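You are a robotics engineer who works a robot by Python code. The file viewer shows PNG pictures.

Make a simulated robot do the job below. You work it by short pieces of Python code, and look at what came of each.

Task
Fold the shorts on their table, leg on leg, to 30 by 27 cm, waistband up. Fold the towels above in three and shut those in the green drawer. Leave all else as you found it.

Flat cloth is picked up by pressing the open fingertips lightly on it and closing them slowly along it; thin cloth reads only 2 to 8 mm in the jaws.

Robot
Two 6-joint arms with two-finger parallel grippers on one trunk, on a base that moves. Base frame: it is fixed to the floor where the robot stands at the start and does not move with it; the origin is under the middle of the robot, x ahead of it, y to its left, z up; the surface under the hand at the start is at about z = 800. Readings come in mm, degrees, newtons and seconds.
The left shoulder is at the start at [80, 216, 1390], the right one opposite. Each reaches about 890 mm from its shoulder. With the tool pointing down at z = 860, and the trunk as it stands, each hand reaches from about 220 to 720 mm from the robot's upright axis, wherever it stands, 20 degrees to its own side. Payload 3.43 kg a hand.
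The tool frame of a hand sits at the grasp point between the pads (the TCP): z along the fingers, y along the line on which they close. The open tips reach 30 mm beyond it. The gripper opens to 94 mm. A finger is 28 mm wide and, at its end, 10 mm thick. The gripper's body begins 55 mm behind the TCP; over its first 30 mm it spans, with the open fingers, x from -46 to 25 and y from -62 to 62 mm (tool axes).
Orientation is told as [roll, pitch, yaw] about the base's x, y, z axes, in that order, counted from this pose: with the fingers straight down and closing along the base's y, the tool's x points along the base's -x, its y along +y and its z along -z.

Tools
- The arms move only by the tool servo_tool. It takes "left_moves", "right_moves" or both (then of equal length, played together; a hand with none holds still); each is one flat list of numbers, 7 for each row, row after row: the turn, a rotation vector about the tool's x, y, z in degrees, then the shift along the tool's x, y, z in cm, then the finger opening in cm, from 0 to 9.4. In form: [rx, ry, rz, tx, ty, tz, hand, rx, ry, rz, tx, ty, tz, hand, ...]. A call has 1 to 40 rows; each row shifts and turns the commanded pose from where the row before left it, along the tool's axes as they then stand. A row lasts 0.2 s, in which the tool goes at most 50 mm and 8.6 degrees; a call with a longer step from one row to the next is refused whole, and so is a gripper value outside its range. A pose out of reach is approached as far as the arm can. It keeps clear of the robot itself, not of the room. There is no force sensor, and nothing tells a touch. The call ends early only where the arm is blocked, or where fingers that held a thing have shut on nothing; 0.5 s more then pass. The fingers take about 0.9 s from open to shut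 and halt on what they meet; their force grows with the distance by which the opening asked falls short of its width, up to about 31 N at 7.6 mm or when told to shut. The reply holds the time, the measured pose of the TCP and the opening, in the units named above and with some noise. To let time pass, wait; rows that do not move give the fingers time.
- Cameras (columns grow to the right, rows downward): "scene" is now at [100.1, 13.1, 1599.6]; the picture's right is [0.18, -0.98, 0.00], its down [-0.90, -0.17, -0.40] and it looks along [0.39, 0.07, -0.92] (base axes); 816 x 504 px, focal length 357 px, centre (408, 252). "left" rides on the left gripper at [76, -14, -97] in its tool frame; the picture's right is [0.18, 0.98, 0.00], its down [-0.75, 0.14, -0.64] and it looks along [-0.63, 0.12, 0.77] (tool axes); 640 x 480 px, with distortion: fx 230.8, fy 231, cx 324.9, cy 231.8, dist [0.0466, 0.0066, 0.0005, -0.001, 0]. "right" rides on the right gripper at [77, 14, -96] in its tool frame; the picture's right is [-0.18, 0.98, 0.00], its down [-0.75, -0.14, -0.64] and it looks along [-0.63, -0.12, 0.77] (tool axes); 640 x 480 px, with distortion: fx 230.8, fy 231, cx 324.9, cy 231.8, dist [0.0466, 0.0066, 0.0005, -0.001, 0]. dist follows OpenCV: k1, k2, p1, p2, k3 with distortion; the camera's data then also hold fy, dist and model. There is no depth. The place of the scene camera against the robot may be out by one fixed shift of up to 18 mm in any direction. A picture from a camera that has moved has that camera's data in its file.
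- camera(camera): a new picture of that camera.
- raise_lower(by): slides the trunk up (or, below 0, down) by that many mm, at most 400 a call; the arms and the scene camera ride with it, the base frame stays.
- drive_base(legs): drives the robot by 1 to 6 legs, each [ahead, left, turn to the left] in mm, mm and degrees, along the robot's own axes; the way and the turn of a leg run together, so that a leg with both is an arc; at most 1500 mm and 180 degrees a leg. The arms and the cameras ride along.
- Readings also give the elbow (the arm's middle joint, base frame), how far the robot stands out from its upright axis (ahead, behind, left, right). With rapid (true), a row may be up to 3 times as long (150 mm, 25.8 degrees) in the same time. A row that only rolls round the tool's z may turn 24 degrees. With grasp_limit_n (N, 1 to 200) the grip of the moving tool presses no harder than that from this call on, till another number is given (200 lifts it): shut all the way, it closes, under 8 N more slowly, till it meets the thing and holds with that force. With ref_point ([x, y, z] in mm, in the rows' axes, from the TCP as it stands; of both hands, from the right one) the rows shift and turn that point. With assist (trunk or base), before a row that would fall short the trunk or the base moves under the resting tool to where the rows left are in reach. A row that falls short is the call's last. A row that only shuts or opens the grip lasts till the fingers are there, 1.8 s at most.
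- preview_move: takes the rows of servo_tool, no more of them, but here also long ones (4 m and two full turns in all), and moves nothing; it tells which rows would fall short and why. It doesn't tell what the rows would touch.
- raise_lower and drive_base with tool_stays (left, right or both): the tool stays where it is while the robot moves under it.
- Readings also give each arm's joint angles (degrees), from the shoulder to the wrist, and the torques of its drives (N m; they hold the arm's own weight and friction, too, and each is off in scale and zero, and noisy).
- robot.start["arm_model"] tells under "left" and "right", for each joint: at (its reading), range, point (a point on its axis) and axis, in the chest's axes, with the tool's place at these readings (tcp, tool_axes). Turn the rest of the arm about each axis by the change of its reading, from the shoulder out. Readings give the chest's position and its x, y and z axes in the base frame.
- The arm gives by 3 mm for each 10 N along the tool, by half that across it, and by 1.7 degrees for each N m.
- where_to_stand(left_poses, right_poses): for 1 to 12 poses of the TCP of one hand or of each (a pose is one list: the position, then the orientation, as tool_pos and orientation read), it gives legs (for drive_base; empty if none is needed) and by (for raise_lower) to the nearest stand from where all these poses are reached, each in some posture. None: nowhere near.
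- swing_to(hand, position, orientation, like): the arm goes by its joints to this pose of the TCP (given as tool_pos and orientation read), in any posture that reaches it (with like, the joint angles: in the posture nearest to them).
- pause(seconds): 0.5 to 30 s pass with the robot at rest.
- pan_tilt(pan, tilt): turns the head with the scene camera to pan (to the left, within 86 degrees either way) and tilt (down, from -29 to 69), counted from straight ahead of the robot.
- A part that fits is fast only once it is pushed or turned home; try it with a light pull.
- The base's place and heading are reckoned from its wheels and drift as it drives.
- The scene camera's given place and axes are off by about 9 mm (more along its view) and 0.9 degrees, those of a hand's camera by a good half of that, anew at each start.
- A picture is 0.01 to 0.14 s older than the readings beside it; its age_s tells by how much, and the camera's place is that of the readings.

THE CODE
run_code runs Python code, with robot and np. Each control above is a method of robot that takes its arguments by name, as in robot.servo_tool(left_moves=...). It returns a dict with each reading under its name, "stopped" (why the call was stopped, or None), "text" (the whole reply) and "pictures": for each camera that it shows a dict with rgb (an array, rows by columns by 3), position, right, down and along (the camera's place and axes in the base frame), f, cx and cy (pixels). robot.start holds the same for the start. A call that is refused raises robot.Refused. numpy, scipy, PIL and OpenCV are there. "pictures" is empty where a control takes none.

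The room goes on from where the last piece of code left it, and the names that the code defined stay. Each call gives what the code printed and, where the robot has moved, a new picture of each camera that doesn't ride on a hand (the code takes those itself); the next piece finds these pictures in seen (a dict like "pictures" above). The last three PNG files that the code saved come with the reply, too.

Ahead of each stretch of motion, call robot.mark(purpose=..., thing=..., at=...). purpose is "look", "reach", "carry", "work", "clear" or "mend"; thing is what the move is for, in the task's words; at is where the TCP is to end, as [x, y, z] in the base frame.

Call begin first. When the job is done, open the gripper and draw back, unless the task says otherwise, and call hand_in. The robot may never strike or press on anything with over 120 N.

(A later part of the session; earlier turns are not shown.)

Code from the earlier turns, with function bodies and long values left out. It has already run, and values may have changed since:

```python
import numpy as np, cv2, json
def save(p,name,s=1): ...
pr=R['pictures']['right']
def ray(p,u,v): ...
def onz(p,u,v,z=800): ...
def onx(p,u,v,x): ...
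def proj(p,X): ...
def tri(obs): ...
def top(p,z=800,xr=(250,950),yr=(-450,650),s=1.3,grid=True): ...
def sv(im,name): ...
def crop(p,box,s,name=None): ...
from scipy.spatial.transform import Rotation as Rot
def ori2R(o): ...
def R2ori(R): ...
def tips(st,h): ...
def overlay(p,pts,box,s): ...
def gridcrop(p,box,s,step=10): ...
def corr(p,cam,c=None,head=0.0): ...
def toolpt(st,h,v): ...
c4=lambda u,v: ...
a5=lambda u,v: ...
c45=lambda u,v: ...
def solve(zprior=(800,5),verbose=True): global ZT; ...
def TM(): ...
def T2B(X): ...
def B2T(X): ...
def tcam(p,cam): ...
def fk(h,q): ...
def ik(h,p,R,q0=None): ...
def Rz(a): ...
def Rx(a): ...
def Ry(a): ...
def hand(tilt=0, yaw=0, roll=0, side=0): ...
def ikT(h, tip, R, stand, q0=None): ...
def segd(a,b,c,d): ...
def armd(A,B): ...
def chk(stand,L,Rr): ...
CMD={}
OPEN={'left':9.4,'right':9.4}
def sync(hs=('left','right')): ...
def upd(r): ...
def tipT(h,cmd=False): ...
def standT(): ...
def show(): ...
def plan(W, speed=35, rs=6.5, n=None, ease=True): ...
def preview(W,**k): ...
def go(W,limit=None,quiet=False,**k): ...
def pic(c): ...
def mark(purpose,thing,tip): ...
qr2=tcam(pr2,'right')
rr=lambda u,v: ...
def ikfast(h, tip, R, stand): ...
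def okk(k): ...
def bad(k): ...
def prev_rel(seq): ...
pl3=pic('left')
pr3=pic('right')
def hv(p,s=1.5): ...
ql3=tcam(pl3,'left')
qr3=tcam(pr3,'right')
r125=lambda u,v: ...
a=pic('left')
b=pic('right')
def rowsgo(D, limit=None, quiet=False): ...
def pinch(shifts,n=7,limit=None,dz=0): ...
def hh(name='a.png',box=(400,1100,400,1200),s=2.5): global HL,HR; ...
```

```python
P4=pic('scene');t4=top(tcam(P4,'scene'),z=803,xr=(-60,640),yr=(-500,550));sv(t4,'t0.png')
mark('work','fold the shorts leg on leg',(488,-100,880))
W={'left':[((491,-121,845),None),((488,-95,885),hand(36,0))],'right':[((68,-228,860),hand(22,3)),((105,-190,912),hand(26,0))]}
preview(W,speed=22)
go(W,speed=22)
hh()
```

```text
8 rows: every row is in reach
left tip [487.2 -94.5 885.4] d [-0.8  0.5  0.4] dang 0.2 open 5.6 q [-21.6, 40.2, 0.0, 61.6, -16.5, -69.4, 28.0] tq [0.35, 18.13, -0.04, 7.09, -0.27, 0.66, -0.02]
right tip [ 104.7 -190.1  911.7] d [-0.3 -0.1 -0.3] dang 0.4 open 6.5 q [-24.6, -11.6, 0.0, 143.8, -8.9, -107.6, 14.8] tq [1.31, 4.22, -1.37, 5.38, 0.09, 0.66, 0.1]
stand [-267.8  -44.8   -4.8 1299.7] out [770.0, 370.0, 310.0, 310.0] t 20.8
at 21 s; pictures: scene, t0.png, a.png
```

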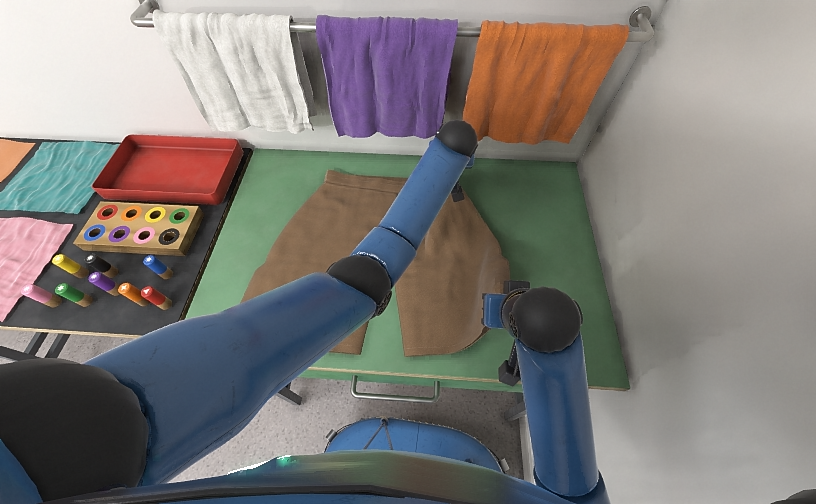

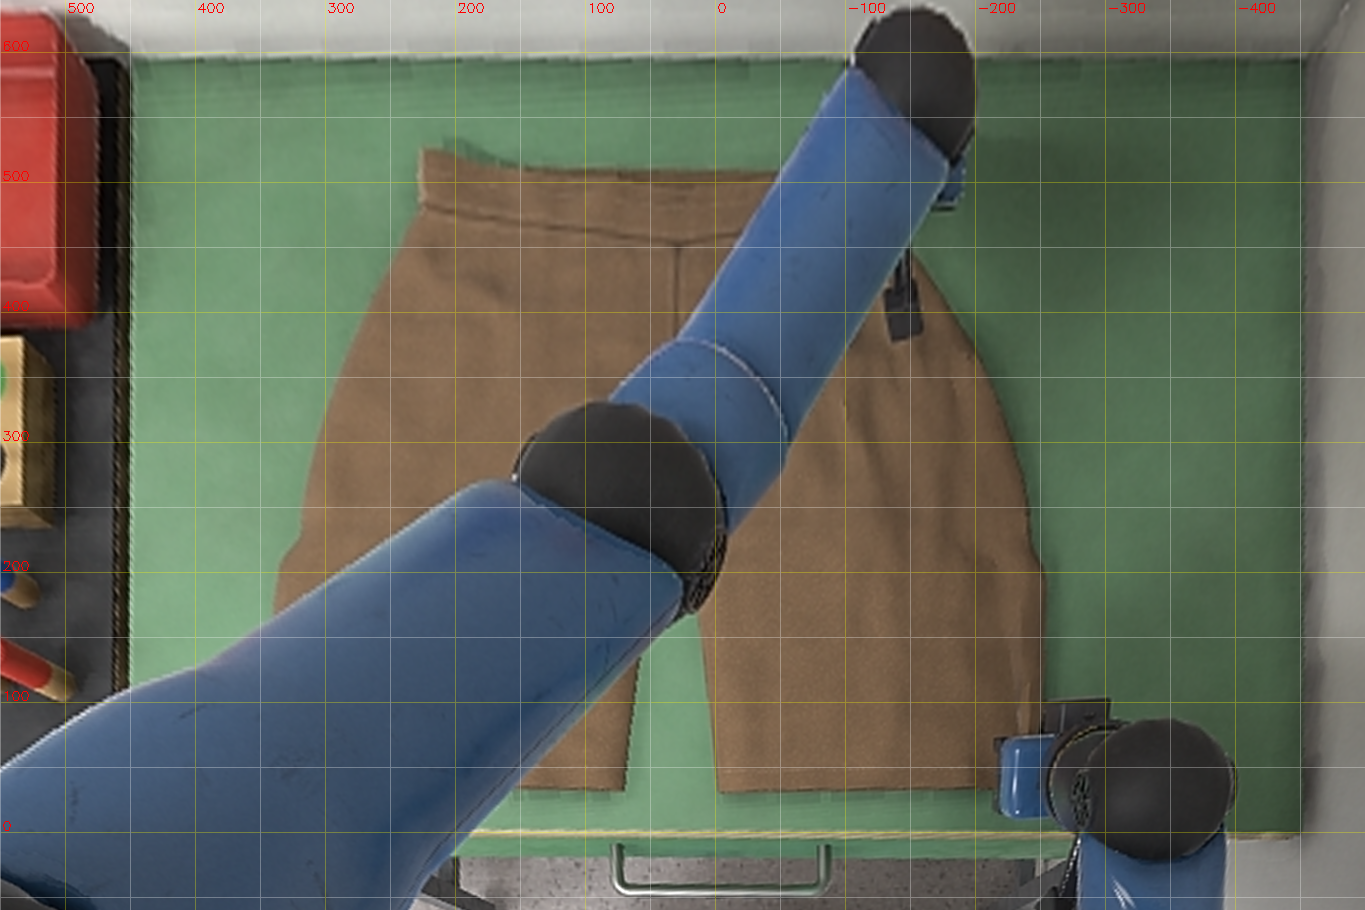

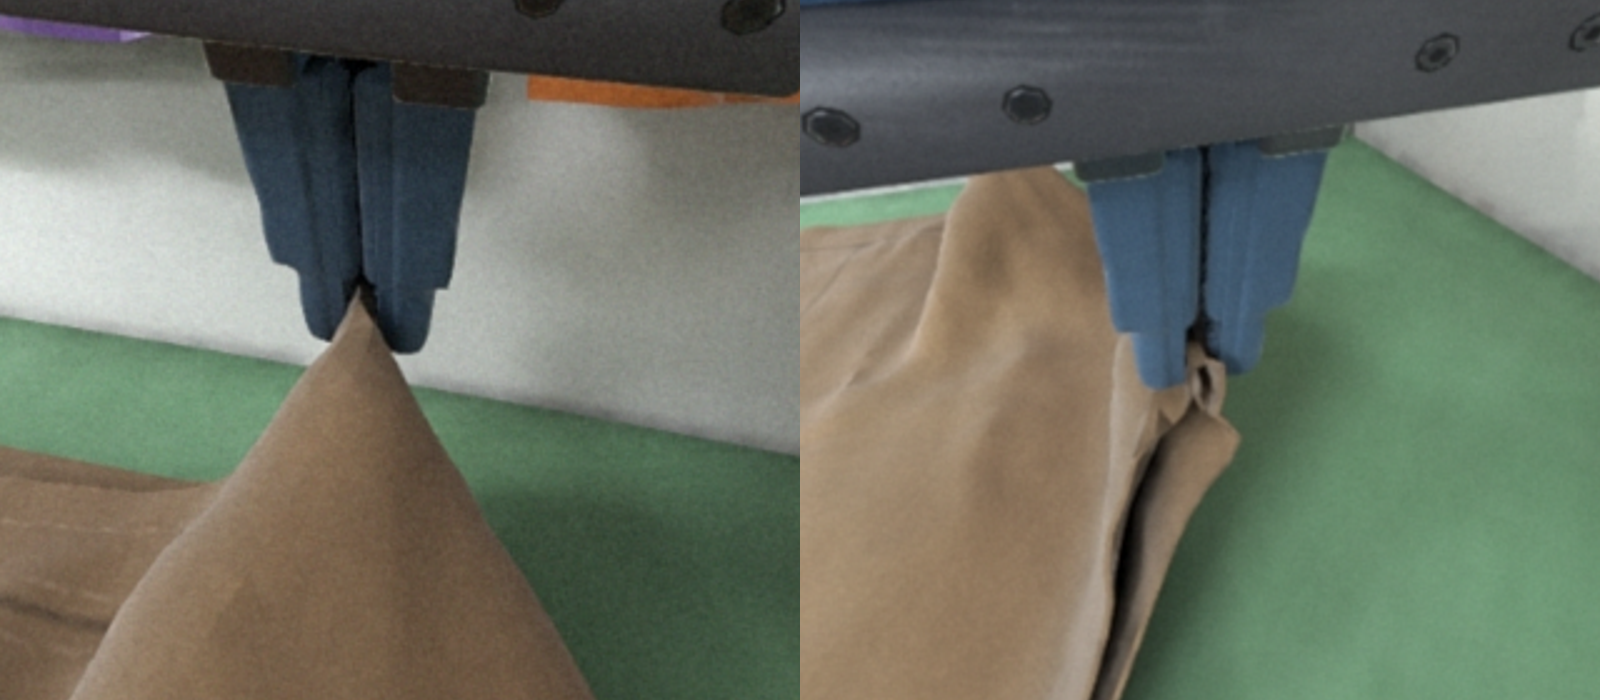

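```python
def leg_to(u,v,hd=None):
    s=standT();d=Rz(-s[2])@np.array([u-s[0],v-s[1],0]);return [float(d[0]),float(d[1]),0.0 if hd is None else float(hd-s[2])]
mark('work','fold the shorts leg on leg',(486,140,885))
r=upd(robot.drive_base(legs=[leg_to(-270,190)]));sync();show()
hh()
P5=pic('scene');sv(top(tcam(P5,'scene'),z=803,xr=(-60,640),yr=(-500,550)),'t0.png')
```

```text
left tip [485.2 135.8 885.1] d [0. 0. 0.] dang 0.0 open 5.6 q [-21.7, 40.2, 0.0, 61.5, -16.5, -69.3, 28.0] tq [0.44, 18.21, 0.05, 6.87, -0.37, 0.56, 0.04]
right tip [102.1  42.4 911.6] d [0. 0. 0.] dang 0.0 open 6.5 q [-24.6, -11.6, 0.0, 143.9, -8.9, -107.6, 14.8] tq [1.2, 4.34, -1.41, 5.81, 0.13, 0.66, 0.11]
stand [-267.9  192.2   -5.  1299.7] out [770.0, 380.0, 360.0, 360.0] t 23.1
at 24 s; pictures: scene, a.png, t0.png
```

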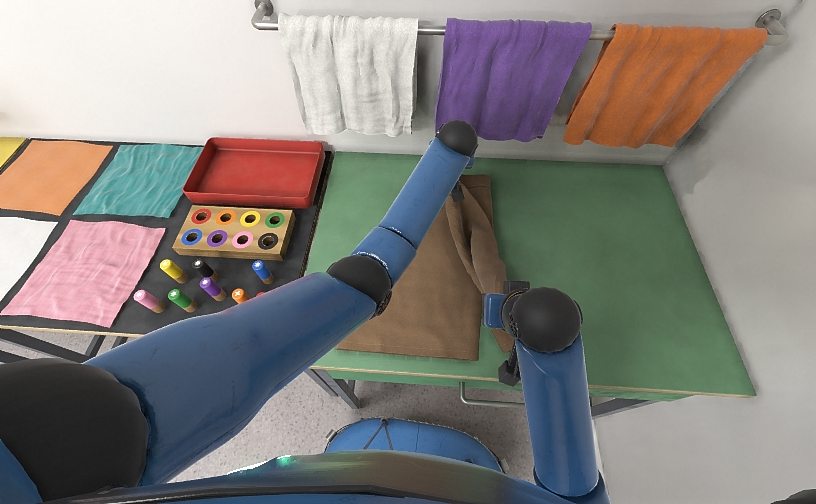

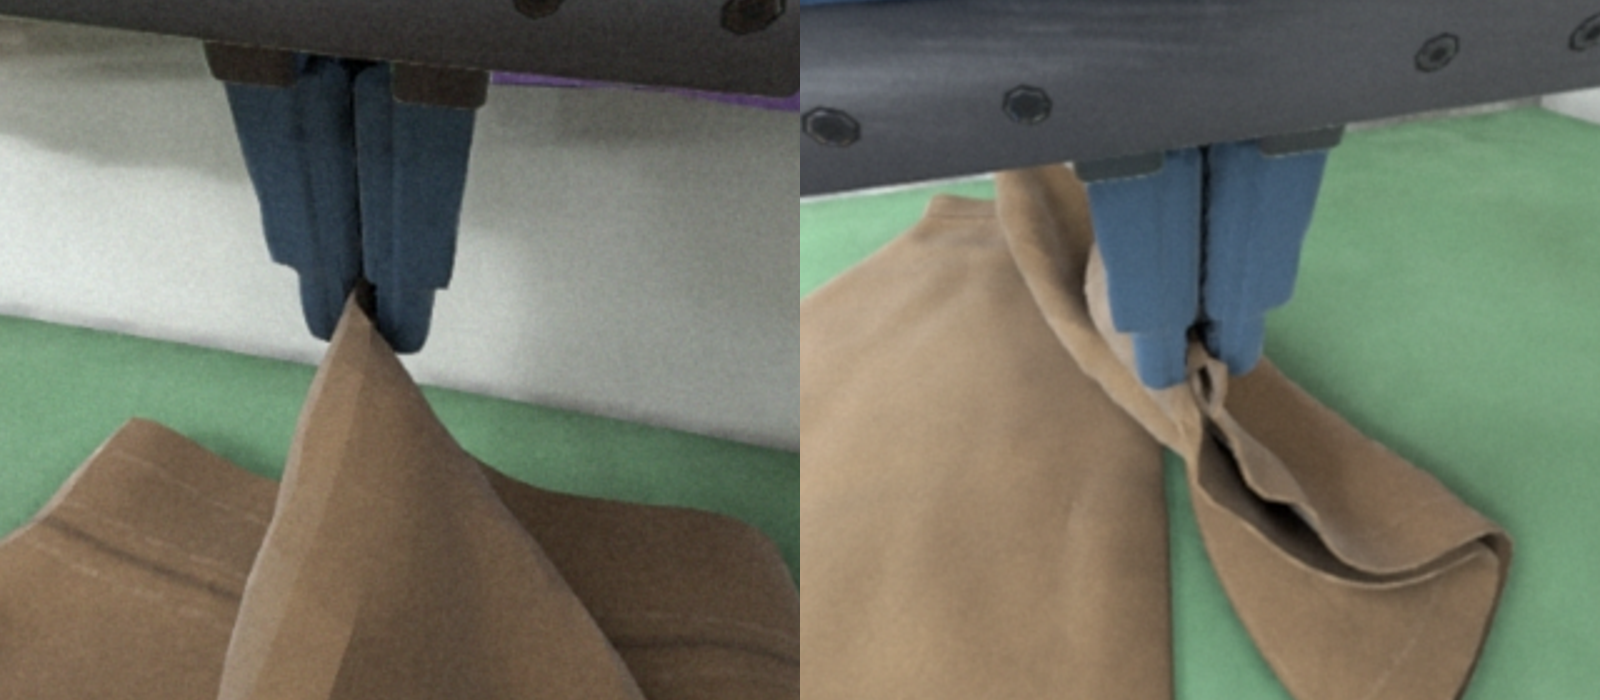

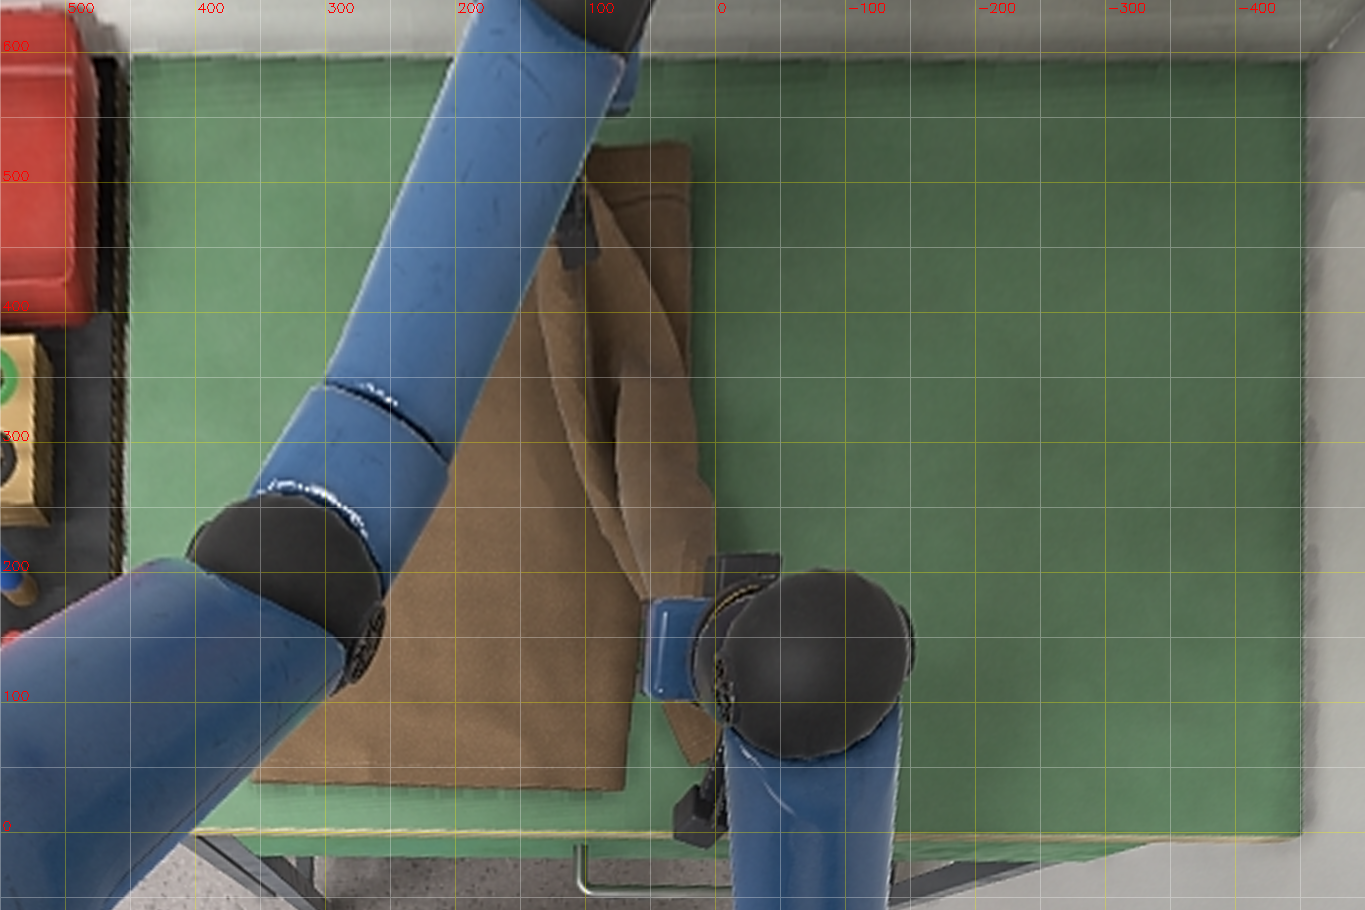

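```python
mark('work','fold the shorts leg on leg',(60,290,860))
r=upd(robot.drive_base(legs=[leg_to(-270,315)],tool_stays='left'));sync();show()
W={'left':[((489,155,868),hand(36,2,side=-8)),((491,170,850),hand(35,3,side=-16))],'right':[((72,228,895),hand(27,0)),((58,278,860),hand(24,-2))]}
preview(W,speed=22)
```

```text
left tip [484.3 139.5 885.2] d [0. 0. 0.] dang 0.0 open 5.6 q [-31.3, 64.3, 0.0, 13.9, -26.9, -50.9, 48.4] tq [0.49, 21.74, -0.11, 7.12, -0.24, 0.42, -0.04]
right tip [ 99.8 168.4 912.1] d [0. 0. 0.] dang 0.0 open 6.5 q [-24.6, -11.6, 0.0, 143.9, -8.9, -107.6, 14.9] tq [1.09, 4.68, -1.35, 5.72, 0.05, 0.5, 0.13]
stand [-276.   318.6   -5.2 1299.7] out [780.0, 390.0, 320.0, 320.0] t 26.8
8 rows: every row is in reach
at 27 s; pictures: scene
```

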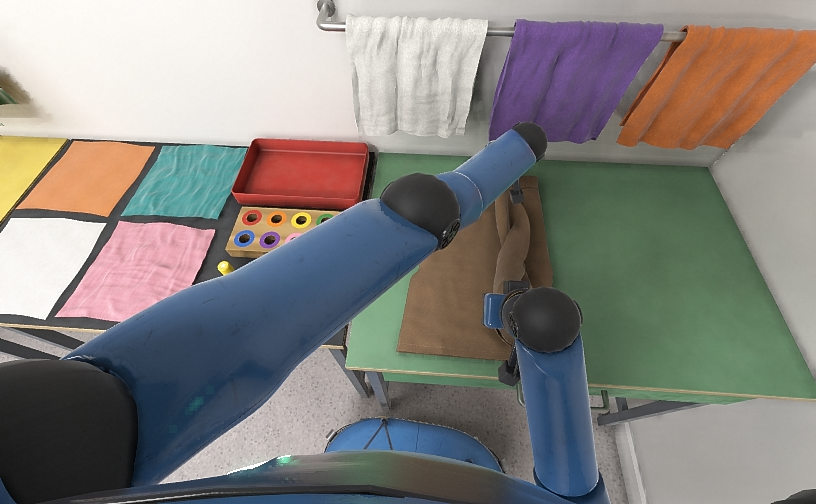

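```python
go(W,speed=22)
hh(box=(300,1200,300,1100))
P6=pic('scene');sv(top(tcam(P6,'scene'),z=803,xr=(-60,640),yr=(-300,550),s=1.5),'t0.png')
```

```text
left tip [490.5 169.7 850. ] d [-0.5 -0.3  0. ] dang 0.3 open 5.3 q [-25.2, 48.2, 0.0, 39.3, -9.7, -50.7, 42.1] tq [0.37, 20.15, -0.12, 7.27, -0.16, 0.83, 0.02]
right tip [ 58.1 277.6 860.1] d [ 0.1 -0.4  0.1] dang 0.2 open 6.5 q [-52.0, -10.9, 0.0, 133.1, -18.5, -105.1, 41.1] tq [1.16, 5.45, -1.35, 6.14, 0.08, 0.29, 0.13]
stand [-275.9  318.4   -5.2 1299.8] out [790.0, 390.0, 320.0, 320.0] t 28.7
at 29 s; pictures: scene, a.png, t0.png
```

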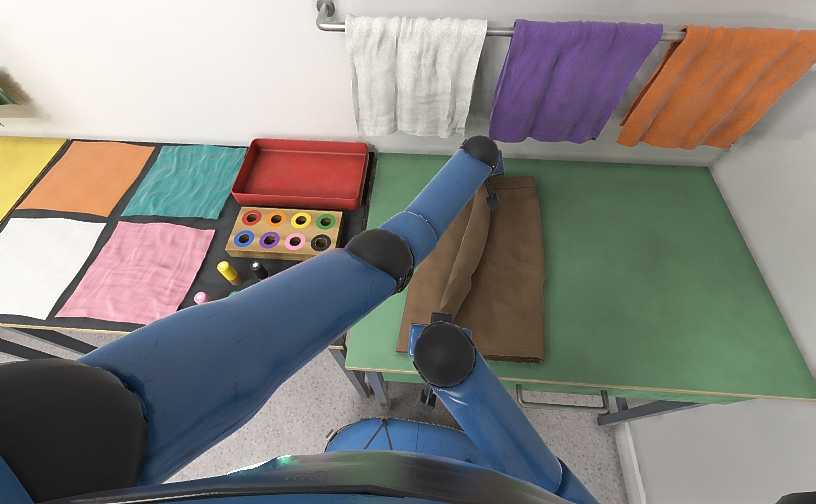

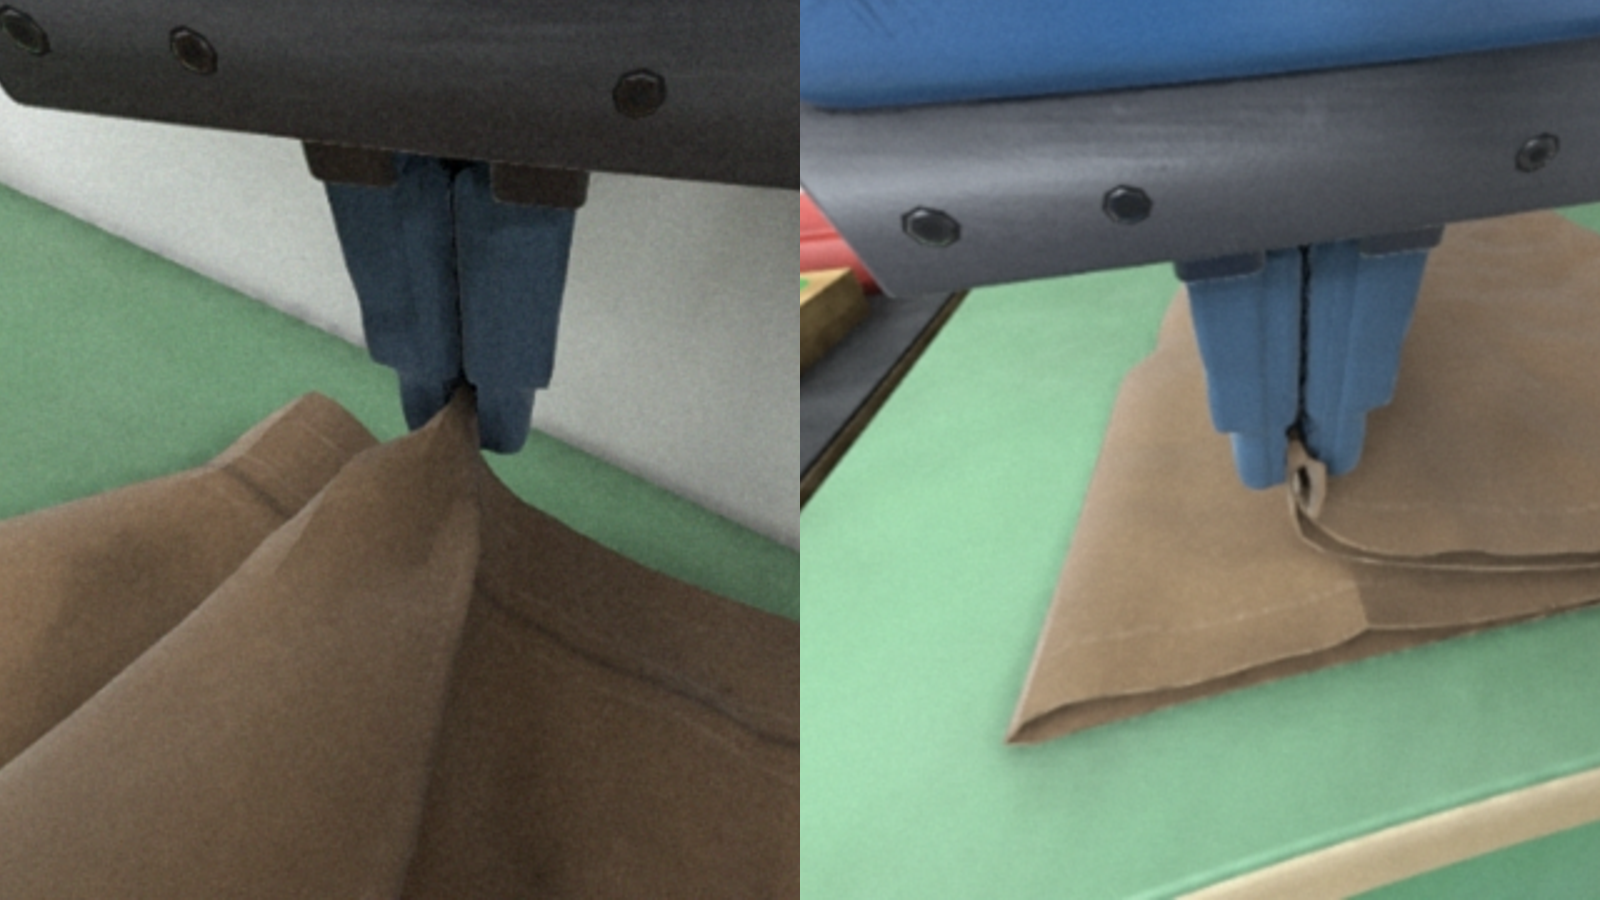

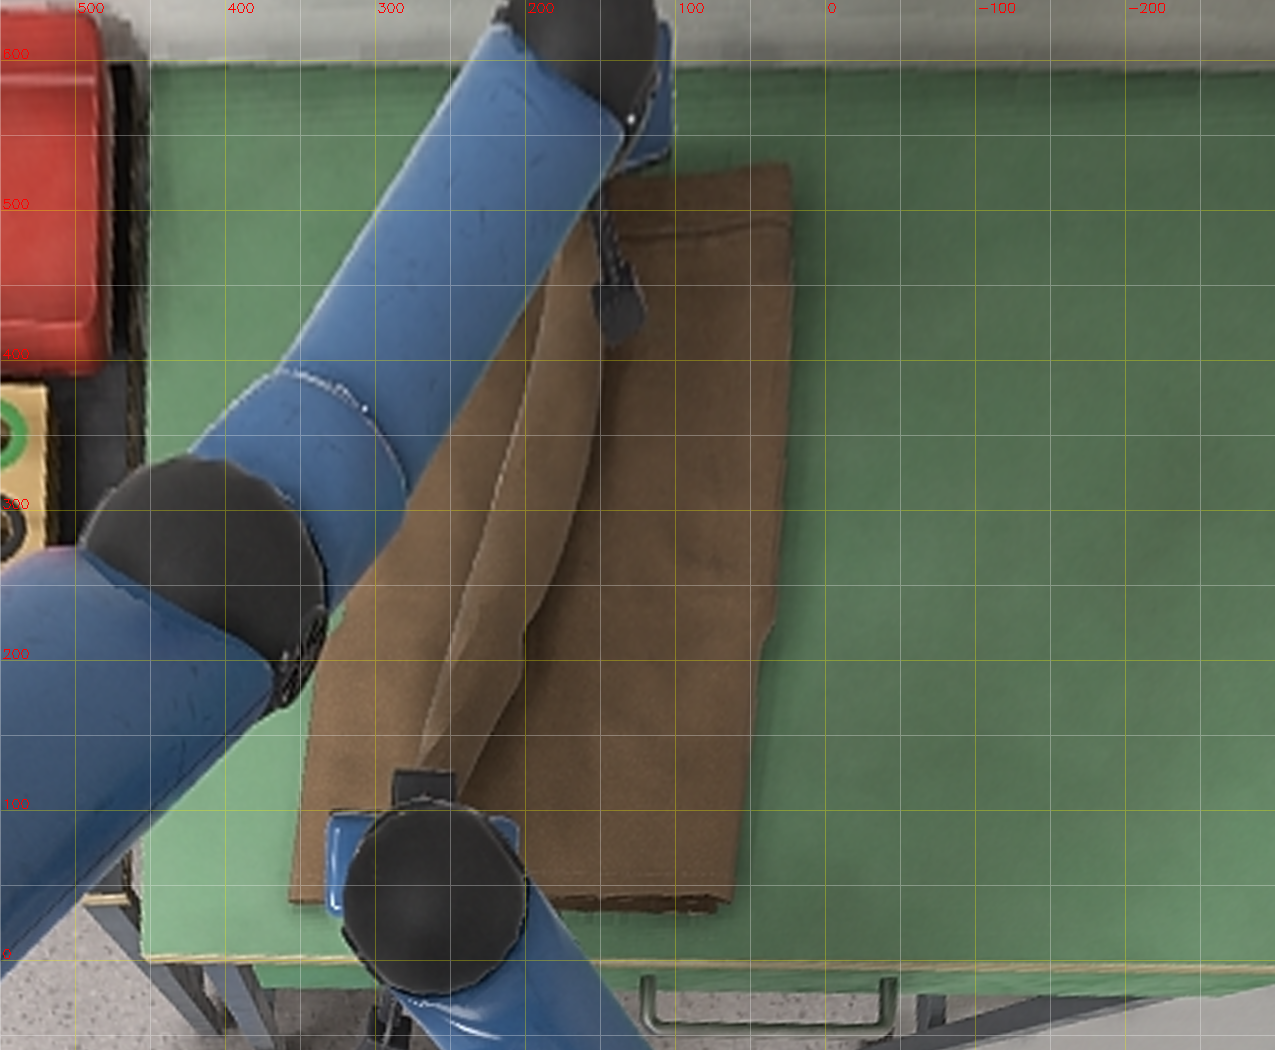

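```python
mark('work','lay the right half of the shorts on the left half',(60,303,828))
go({'left':[((492,182,832),hand(35,3,side=-12))],'right':[((60,304,827),hand(22,-3))]},speed=15)
hh(box=(300,1200,300,1100))
P6=pic('scene');sv(top(tcam(P6,'scene'),z=808,xr=(-60,640),yr=(-300,550),s=1.5),'t0.png')
W={'left':[((492,186,832),None,2.5),((490,205,832),hand(35,3,side=-4),3.5),((486,250,838),hand(35,3,side=5),3.5)],
   'right':[((60,308,827),None,2.5),((60,328,829),hand(22,-3,side=6),3.5),((60,375,836),hand(20,-3,side=18),3.5)]}
preview(W,speed=15)
```

```text
left tip [492.  181.1 832. ] d [-0.  -0.9  0. ] dang 0.2 open 5.6 q [-25.1, 50.3, 0.0, 32.7, -13.2, -48.2, 42.7] tq [0.3, 19.89, 0.07, 6.83, -0.2, 0.72, 0.01]
right tip [ 60.3 303.4 826.8] d [ 0.3 -0.6 -0.2] dang 0.1 open 6.5 q [-54.4, -8.6, 0.0, 125.2, -17.7, -102.0, 46.3] tq [0.44, 6.57, -1.46, 6.1, 0.16, 0.46, 0.17]
stand [-275.9  318.4   -5.2 1299.8] out [790.0, 390.0, 320.0, 320.0] t 30.6
7 rows: every row is in reach
at 31 s; pictures: scene, a.png, t0.png
```

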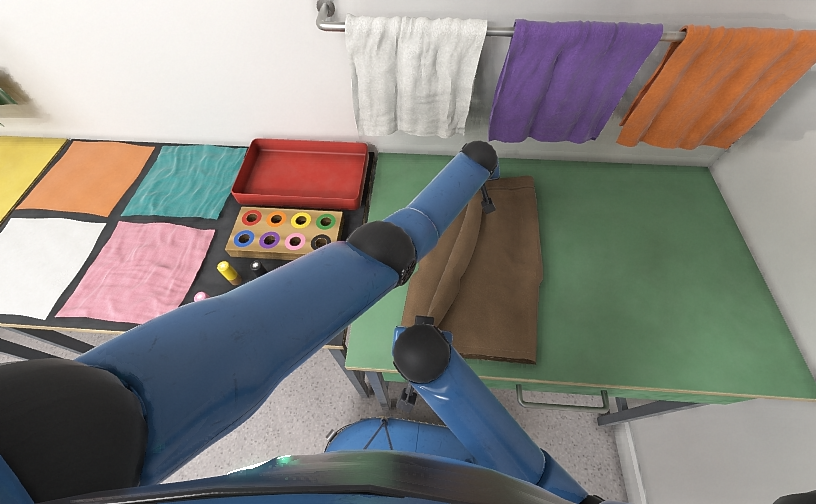

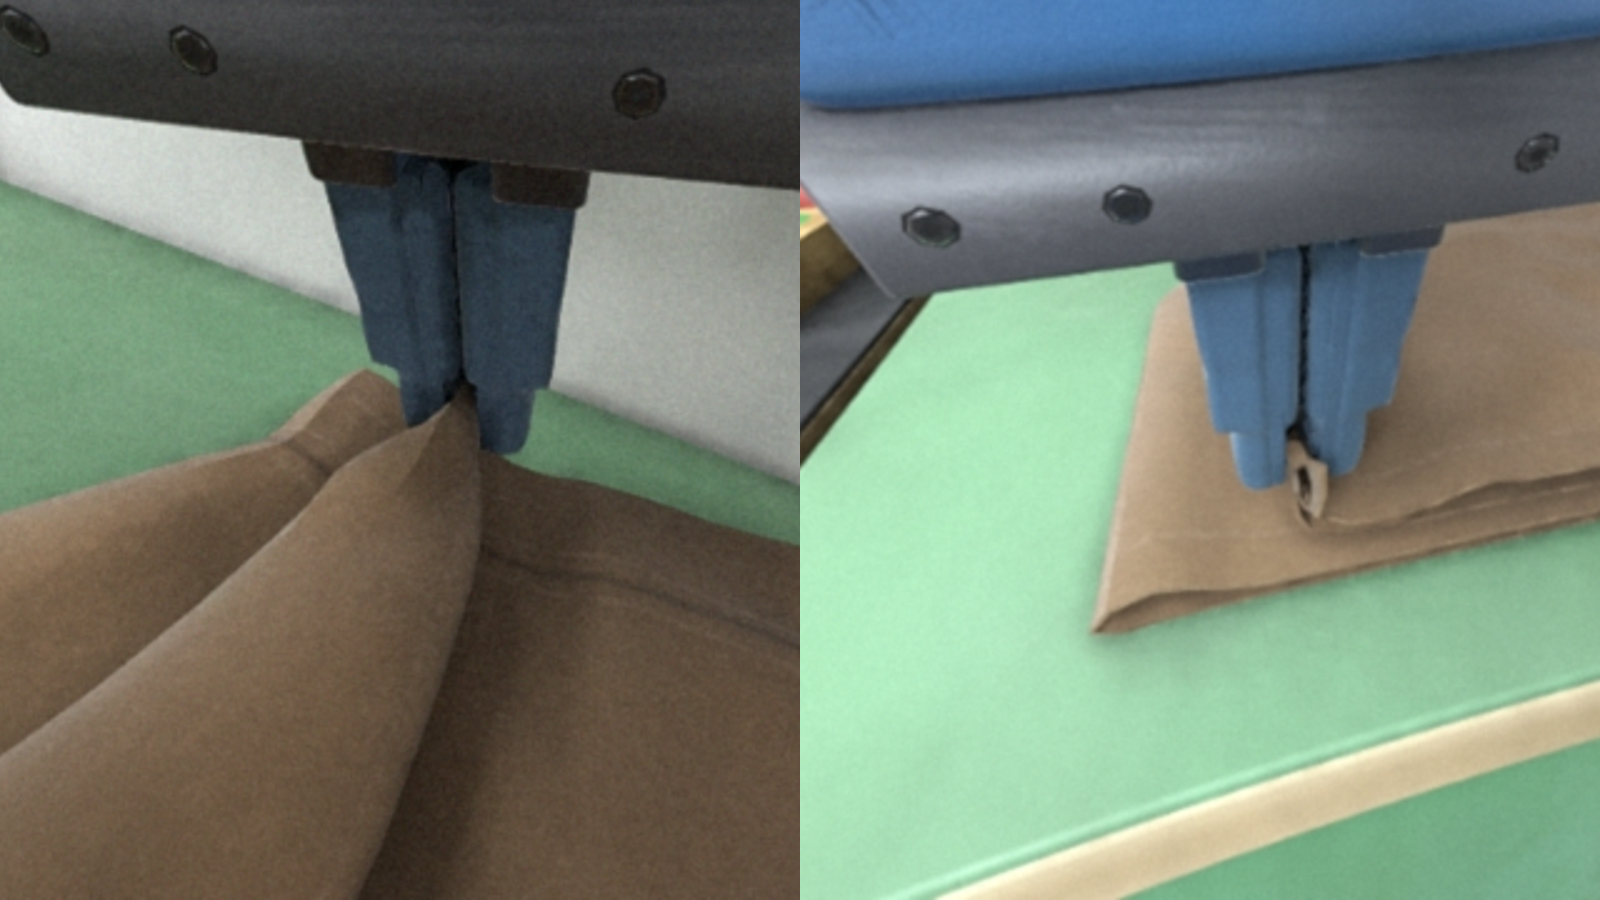

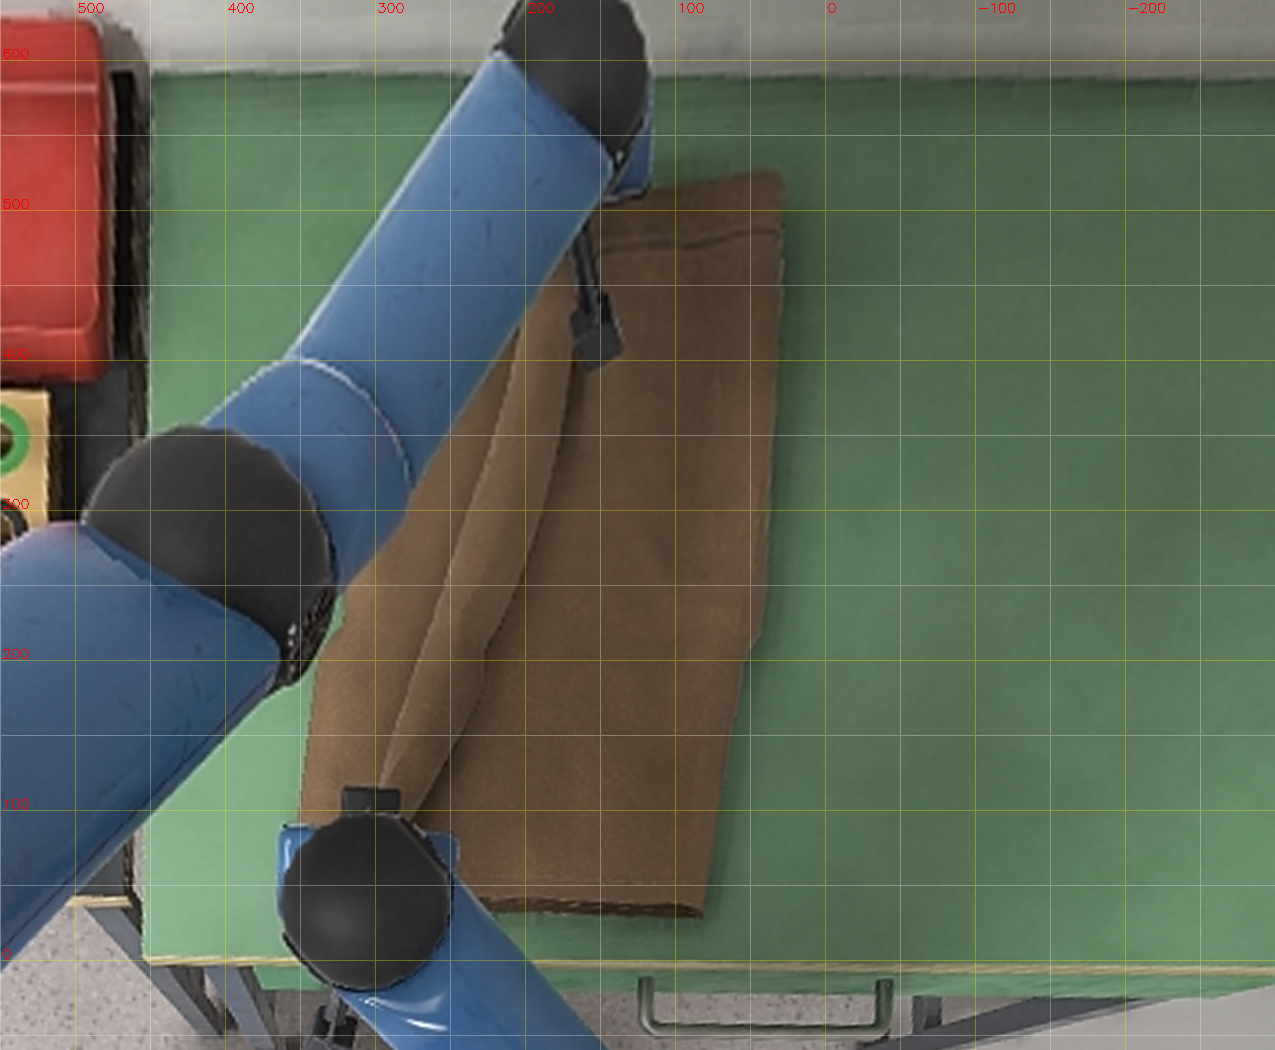

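```python
mark('work','turn out the curled edge of the shorts',(58,372,836))
rowsgo({'left':[(tipT('left',True)[0],None,2.6)],'right':[(tipT('right',True)[0],None,2.6)]},quiet=True)
W={'left':[((490,205,831),hand(35,3,side=-4),2.6),((486,252,838),hand(35,3,side=5),2.6)],
   'right':[((59,328,826),hand(22,-3,side=6),2.6),((58,375,832),hand(20,-3,side=18),2.6)]}
go(W,speed=14)
hh(box=(300,1200,500,1300))
P6=pic('scene');sv(top(tcam(P6,'scene'),z=808,xr=(-60,640),yr=(-300,550),s=1.5),'t0.png')
```

```text
left tip [486.2 251.2 837.8] d [ 0.2 -0.8 -0.2] dang 0.3 open 26.4 q [-24.2, 46.5, 0.0, 41.6, -24.7, -62.1, 37.5] tq [-0.1, 19.27, -0.14, 6.72, -0.36, 0.48, 0.01]
right tip [ 58.1 375.  831.6] d [ 0.1  0.  -0.4] dang 0.2 open 26.4 q [-54.4, -8.3, 0.0, 124.2, -5.2, -89.8, 54.0] tq [0.44, 6.09, -1.38, 6.57, 0.0, 0.52, 0.16]
stand [-275.9  318.4   -5.2 1299.8] out [780.0, 390.0, 320.0, 320.0] t 33.3
at 33 s; pictures: scene, a.png, t0.png
```

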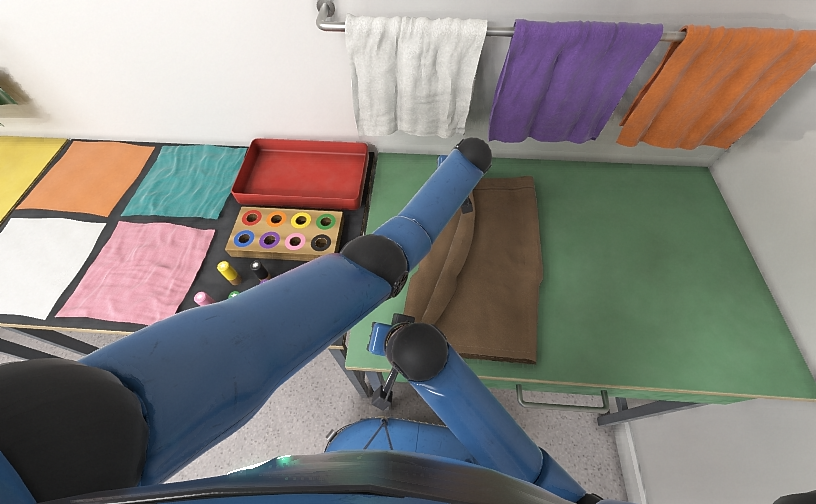

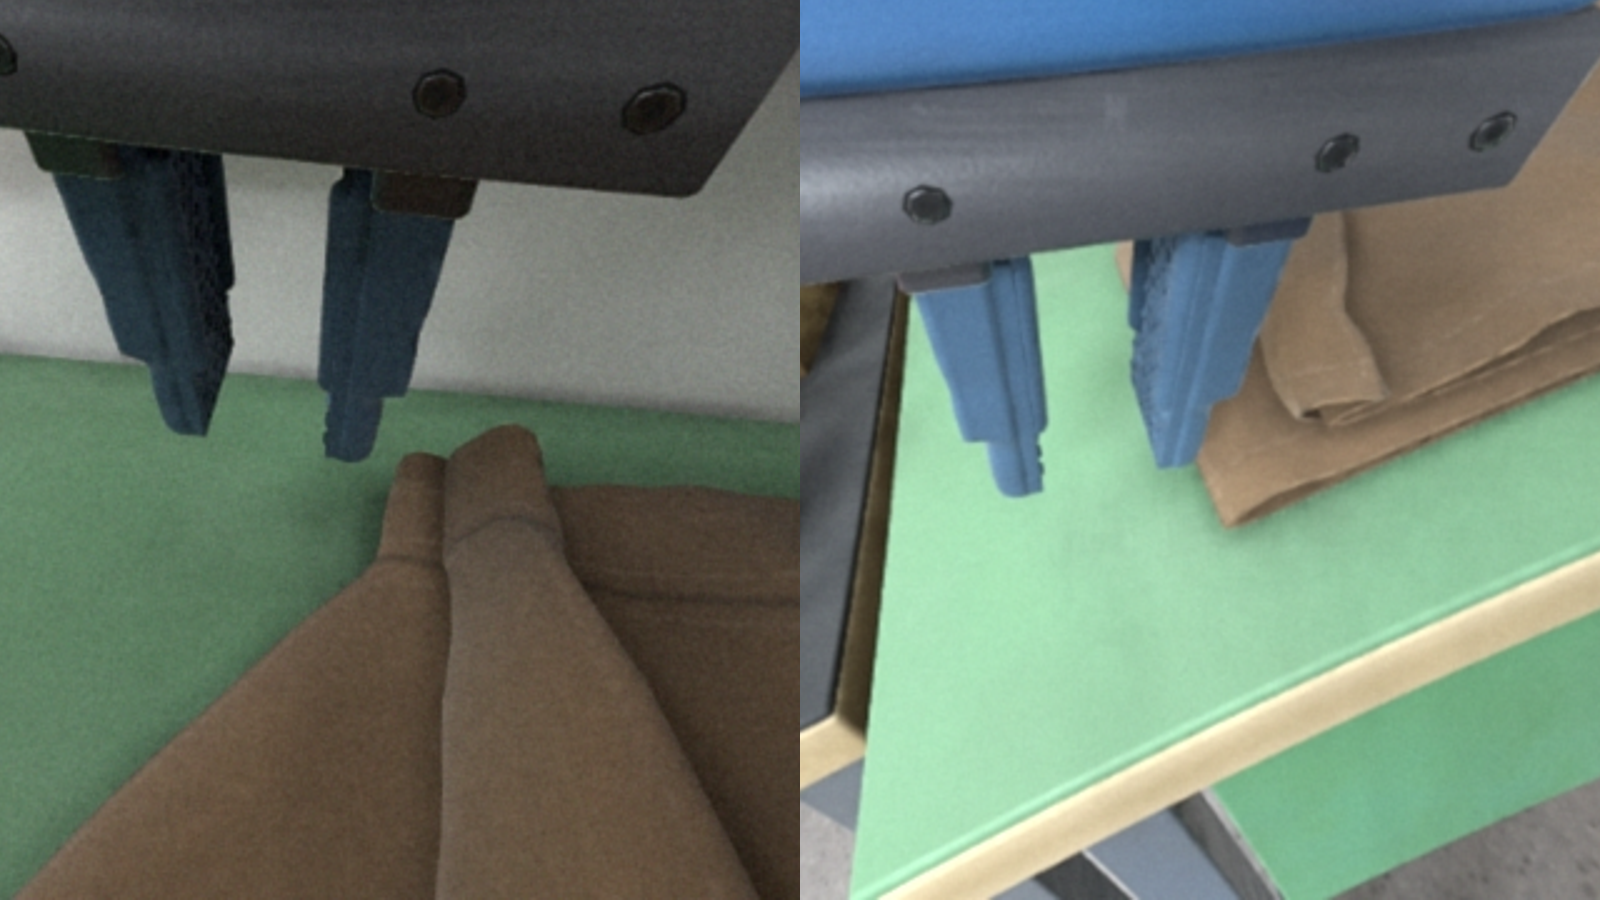

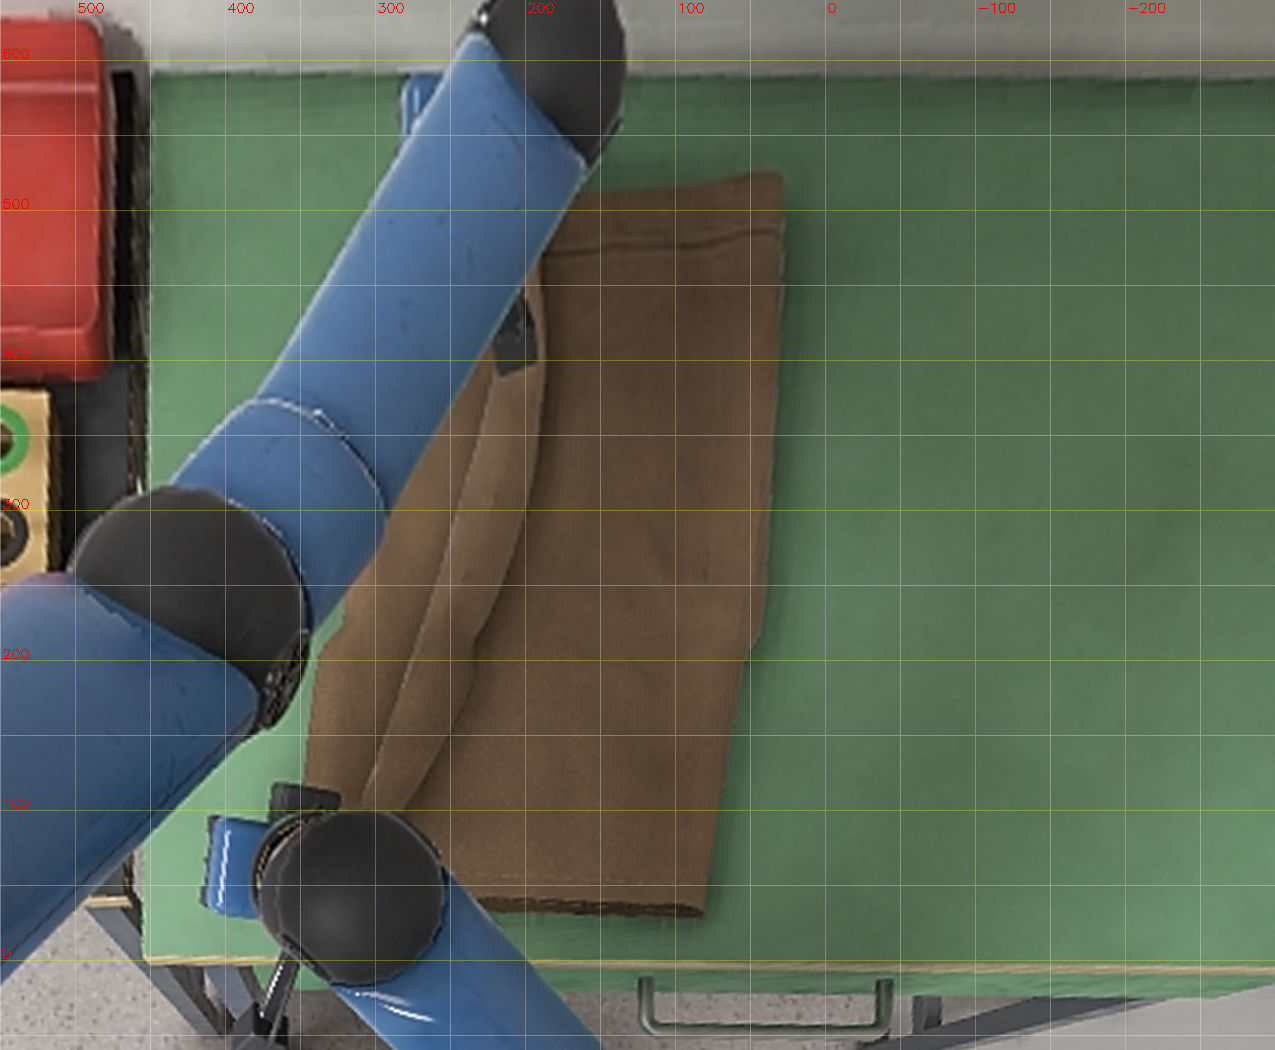

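```python
mark('mend','curled hip strip of the shorts',(345,158,822))
W={'right':[((75,330,880),hand(22,0,side=8),4.0),((170,130,905),hand(20,0),4.5),((260,-20,900),hand(20,0),4.5)],
   'left':[((470,245,875),hand(30,0),2.0),((400,195,880),hand(18,-6),0),((348,158,826),hand(10,-10),0)]}
preview(W)
go(W)
HL=pic('left');sv(hv(HL,2.5)[300:1200,200:1400],'a.png')
P6=pic('scene');sv(top(tcam(P6,'scene'),z=810,xr=(-60,640),yr=(-300,550),s=1.5),'t0.png')
```

```text
15 rows: left hand would fall short: row 3, 4, 5, 6, 7 (row 3: the arm would meet the other arm; short by 7.0 mm and 2.0 degrees; the last pose is in reach with the trunk moved by -150.0 mm; with assist the robot looks for a place from which the rows are in reach)
right hand would fall short: row 3, 4, 5, 6, 7 (row 3: the arm would meet the other arm; short by 24.0 mm and 4.0 degrees; another posture of the arm reaches the last pose; with assist the robot looks for a place from which the rows are in reach)
left tip [472.3 245.6 869.9] d [124.3  87.6  43.9] dang 23.2 open 19.5 q [-23.1, 43.7, 0.0, 54.6, -15.8, -71.7, 29.9] tq [-0.07, 18.99, 0.04, 6.91, -0.25, 0.59, 0.02]
right tip [ 69.4 344.  869.4] d [-190.6  364.   -30.6] dang 11.4 open 40.3 q [-52.3, -5.4, 0.0, 129.7, -9.1, -101.5, 46.7] tq [0.37, 7.34, -1.37, 5.7, -0.05, 0.58, 0.18]
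stand [-275.9  318.4   -5.2 1299.8] out [760.0, 390.0, 320.0, 320.0] t 34.4
at 34 s; pictures: scene, a.png, t0.png
```

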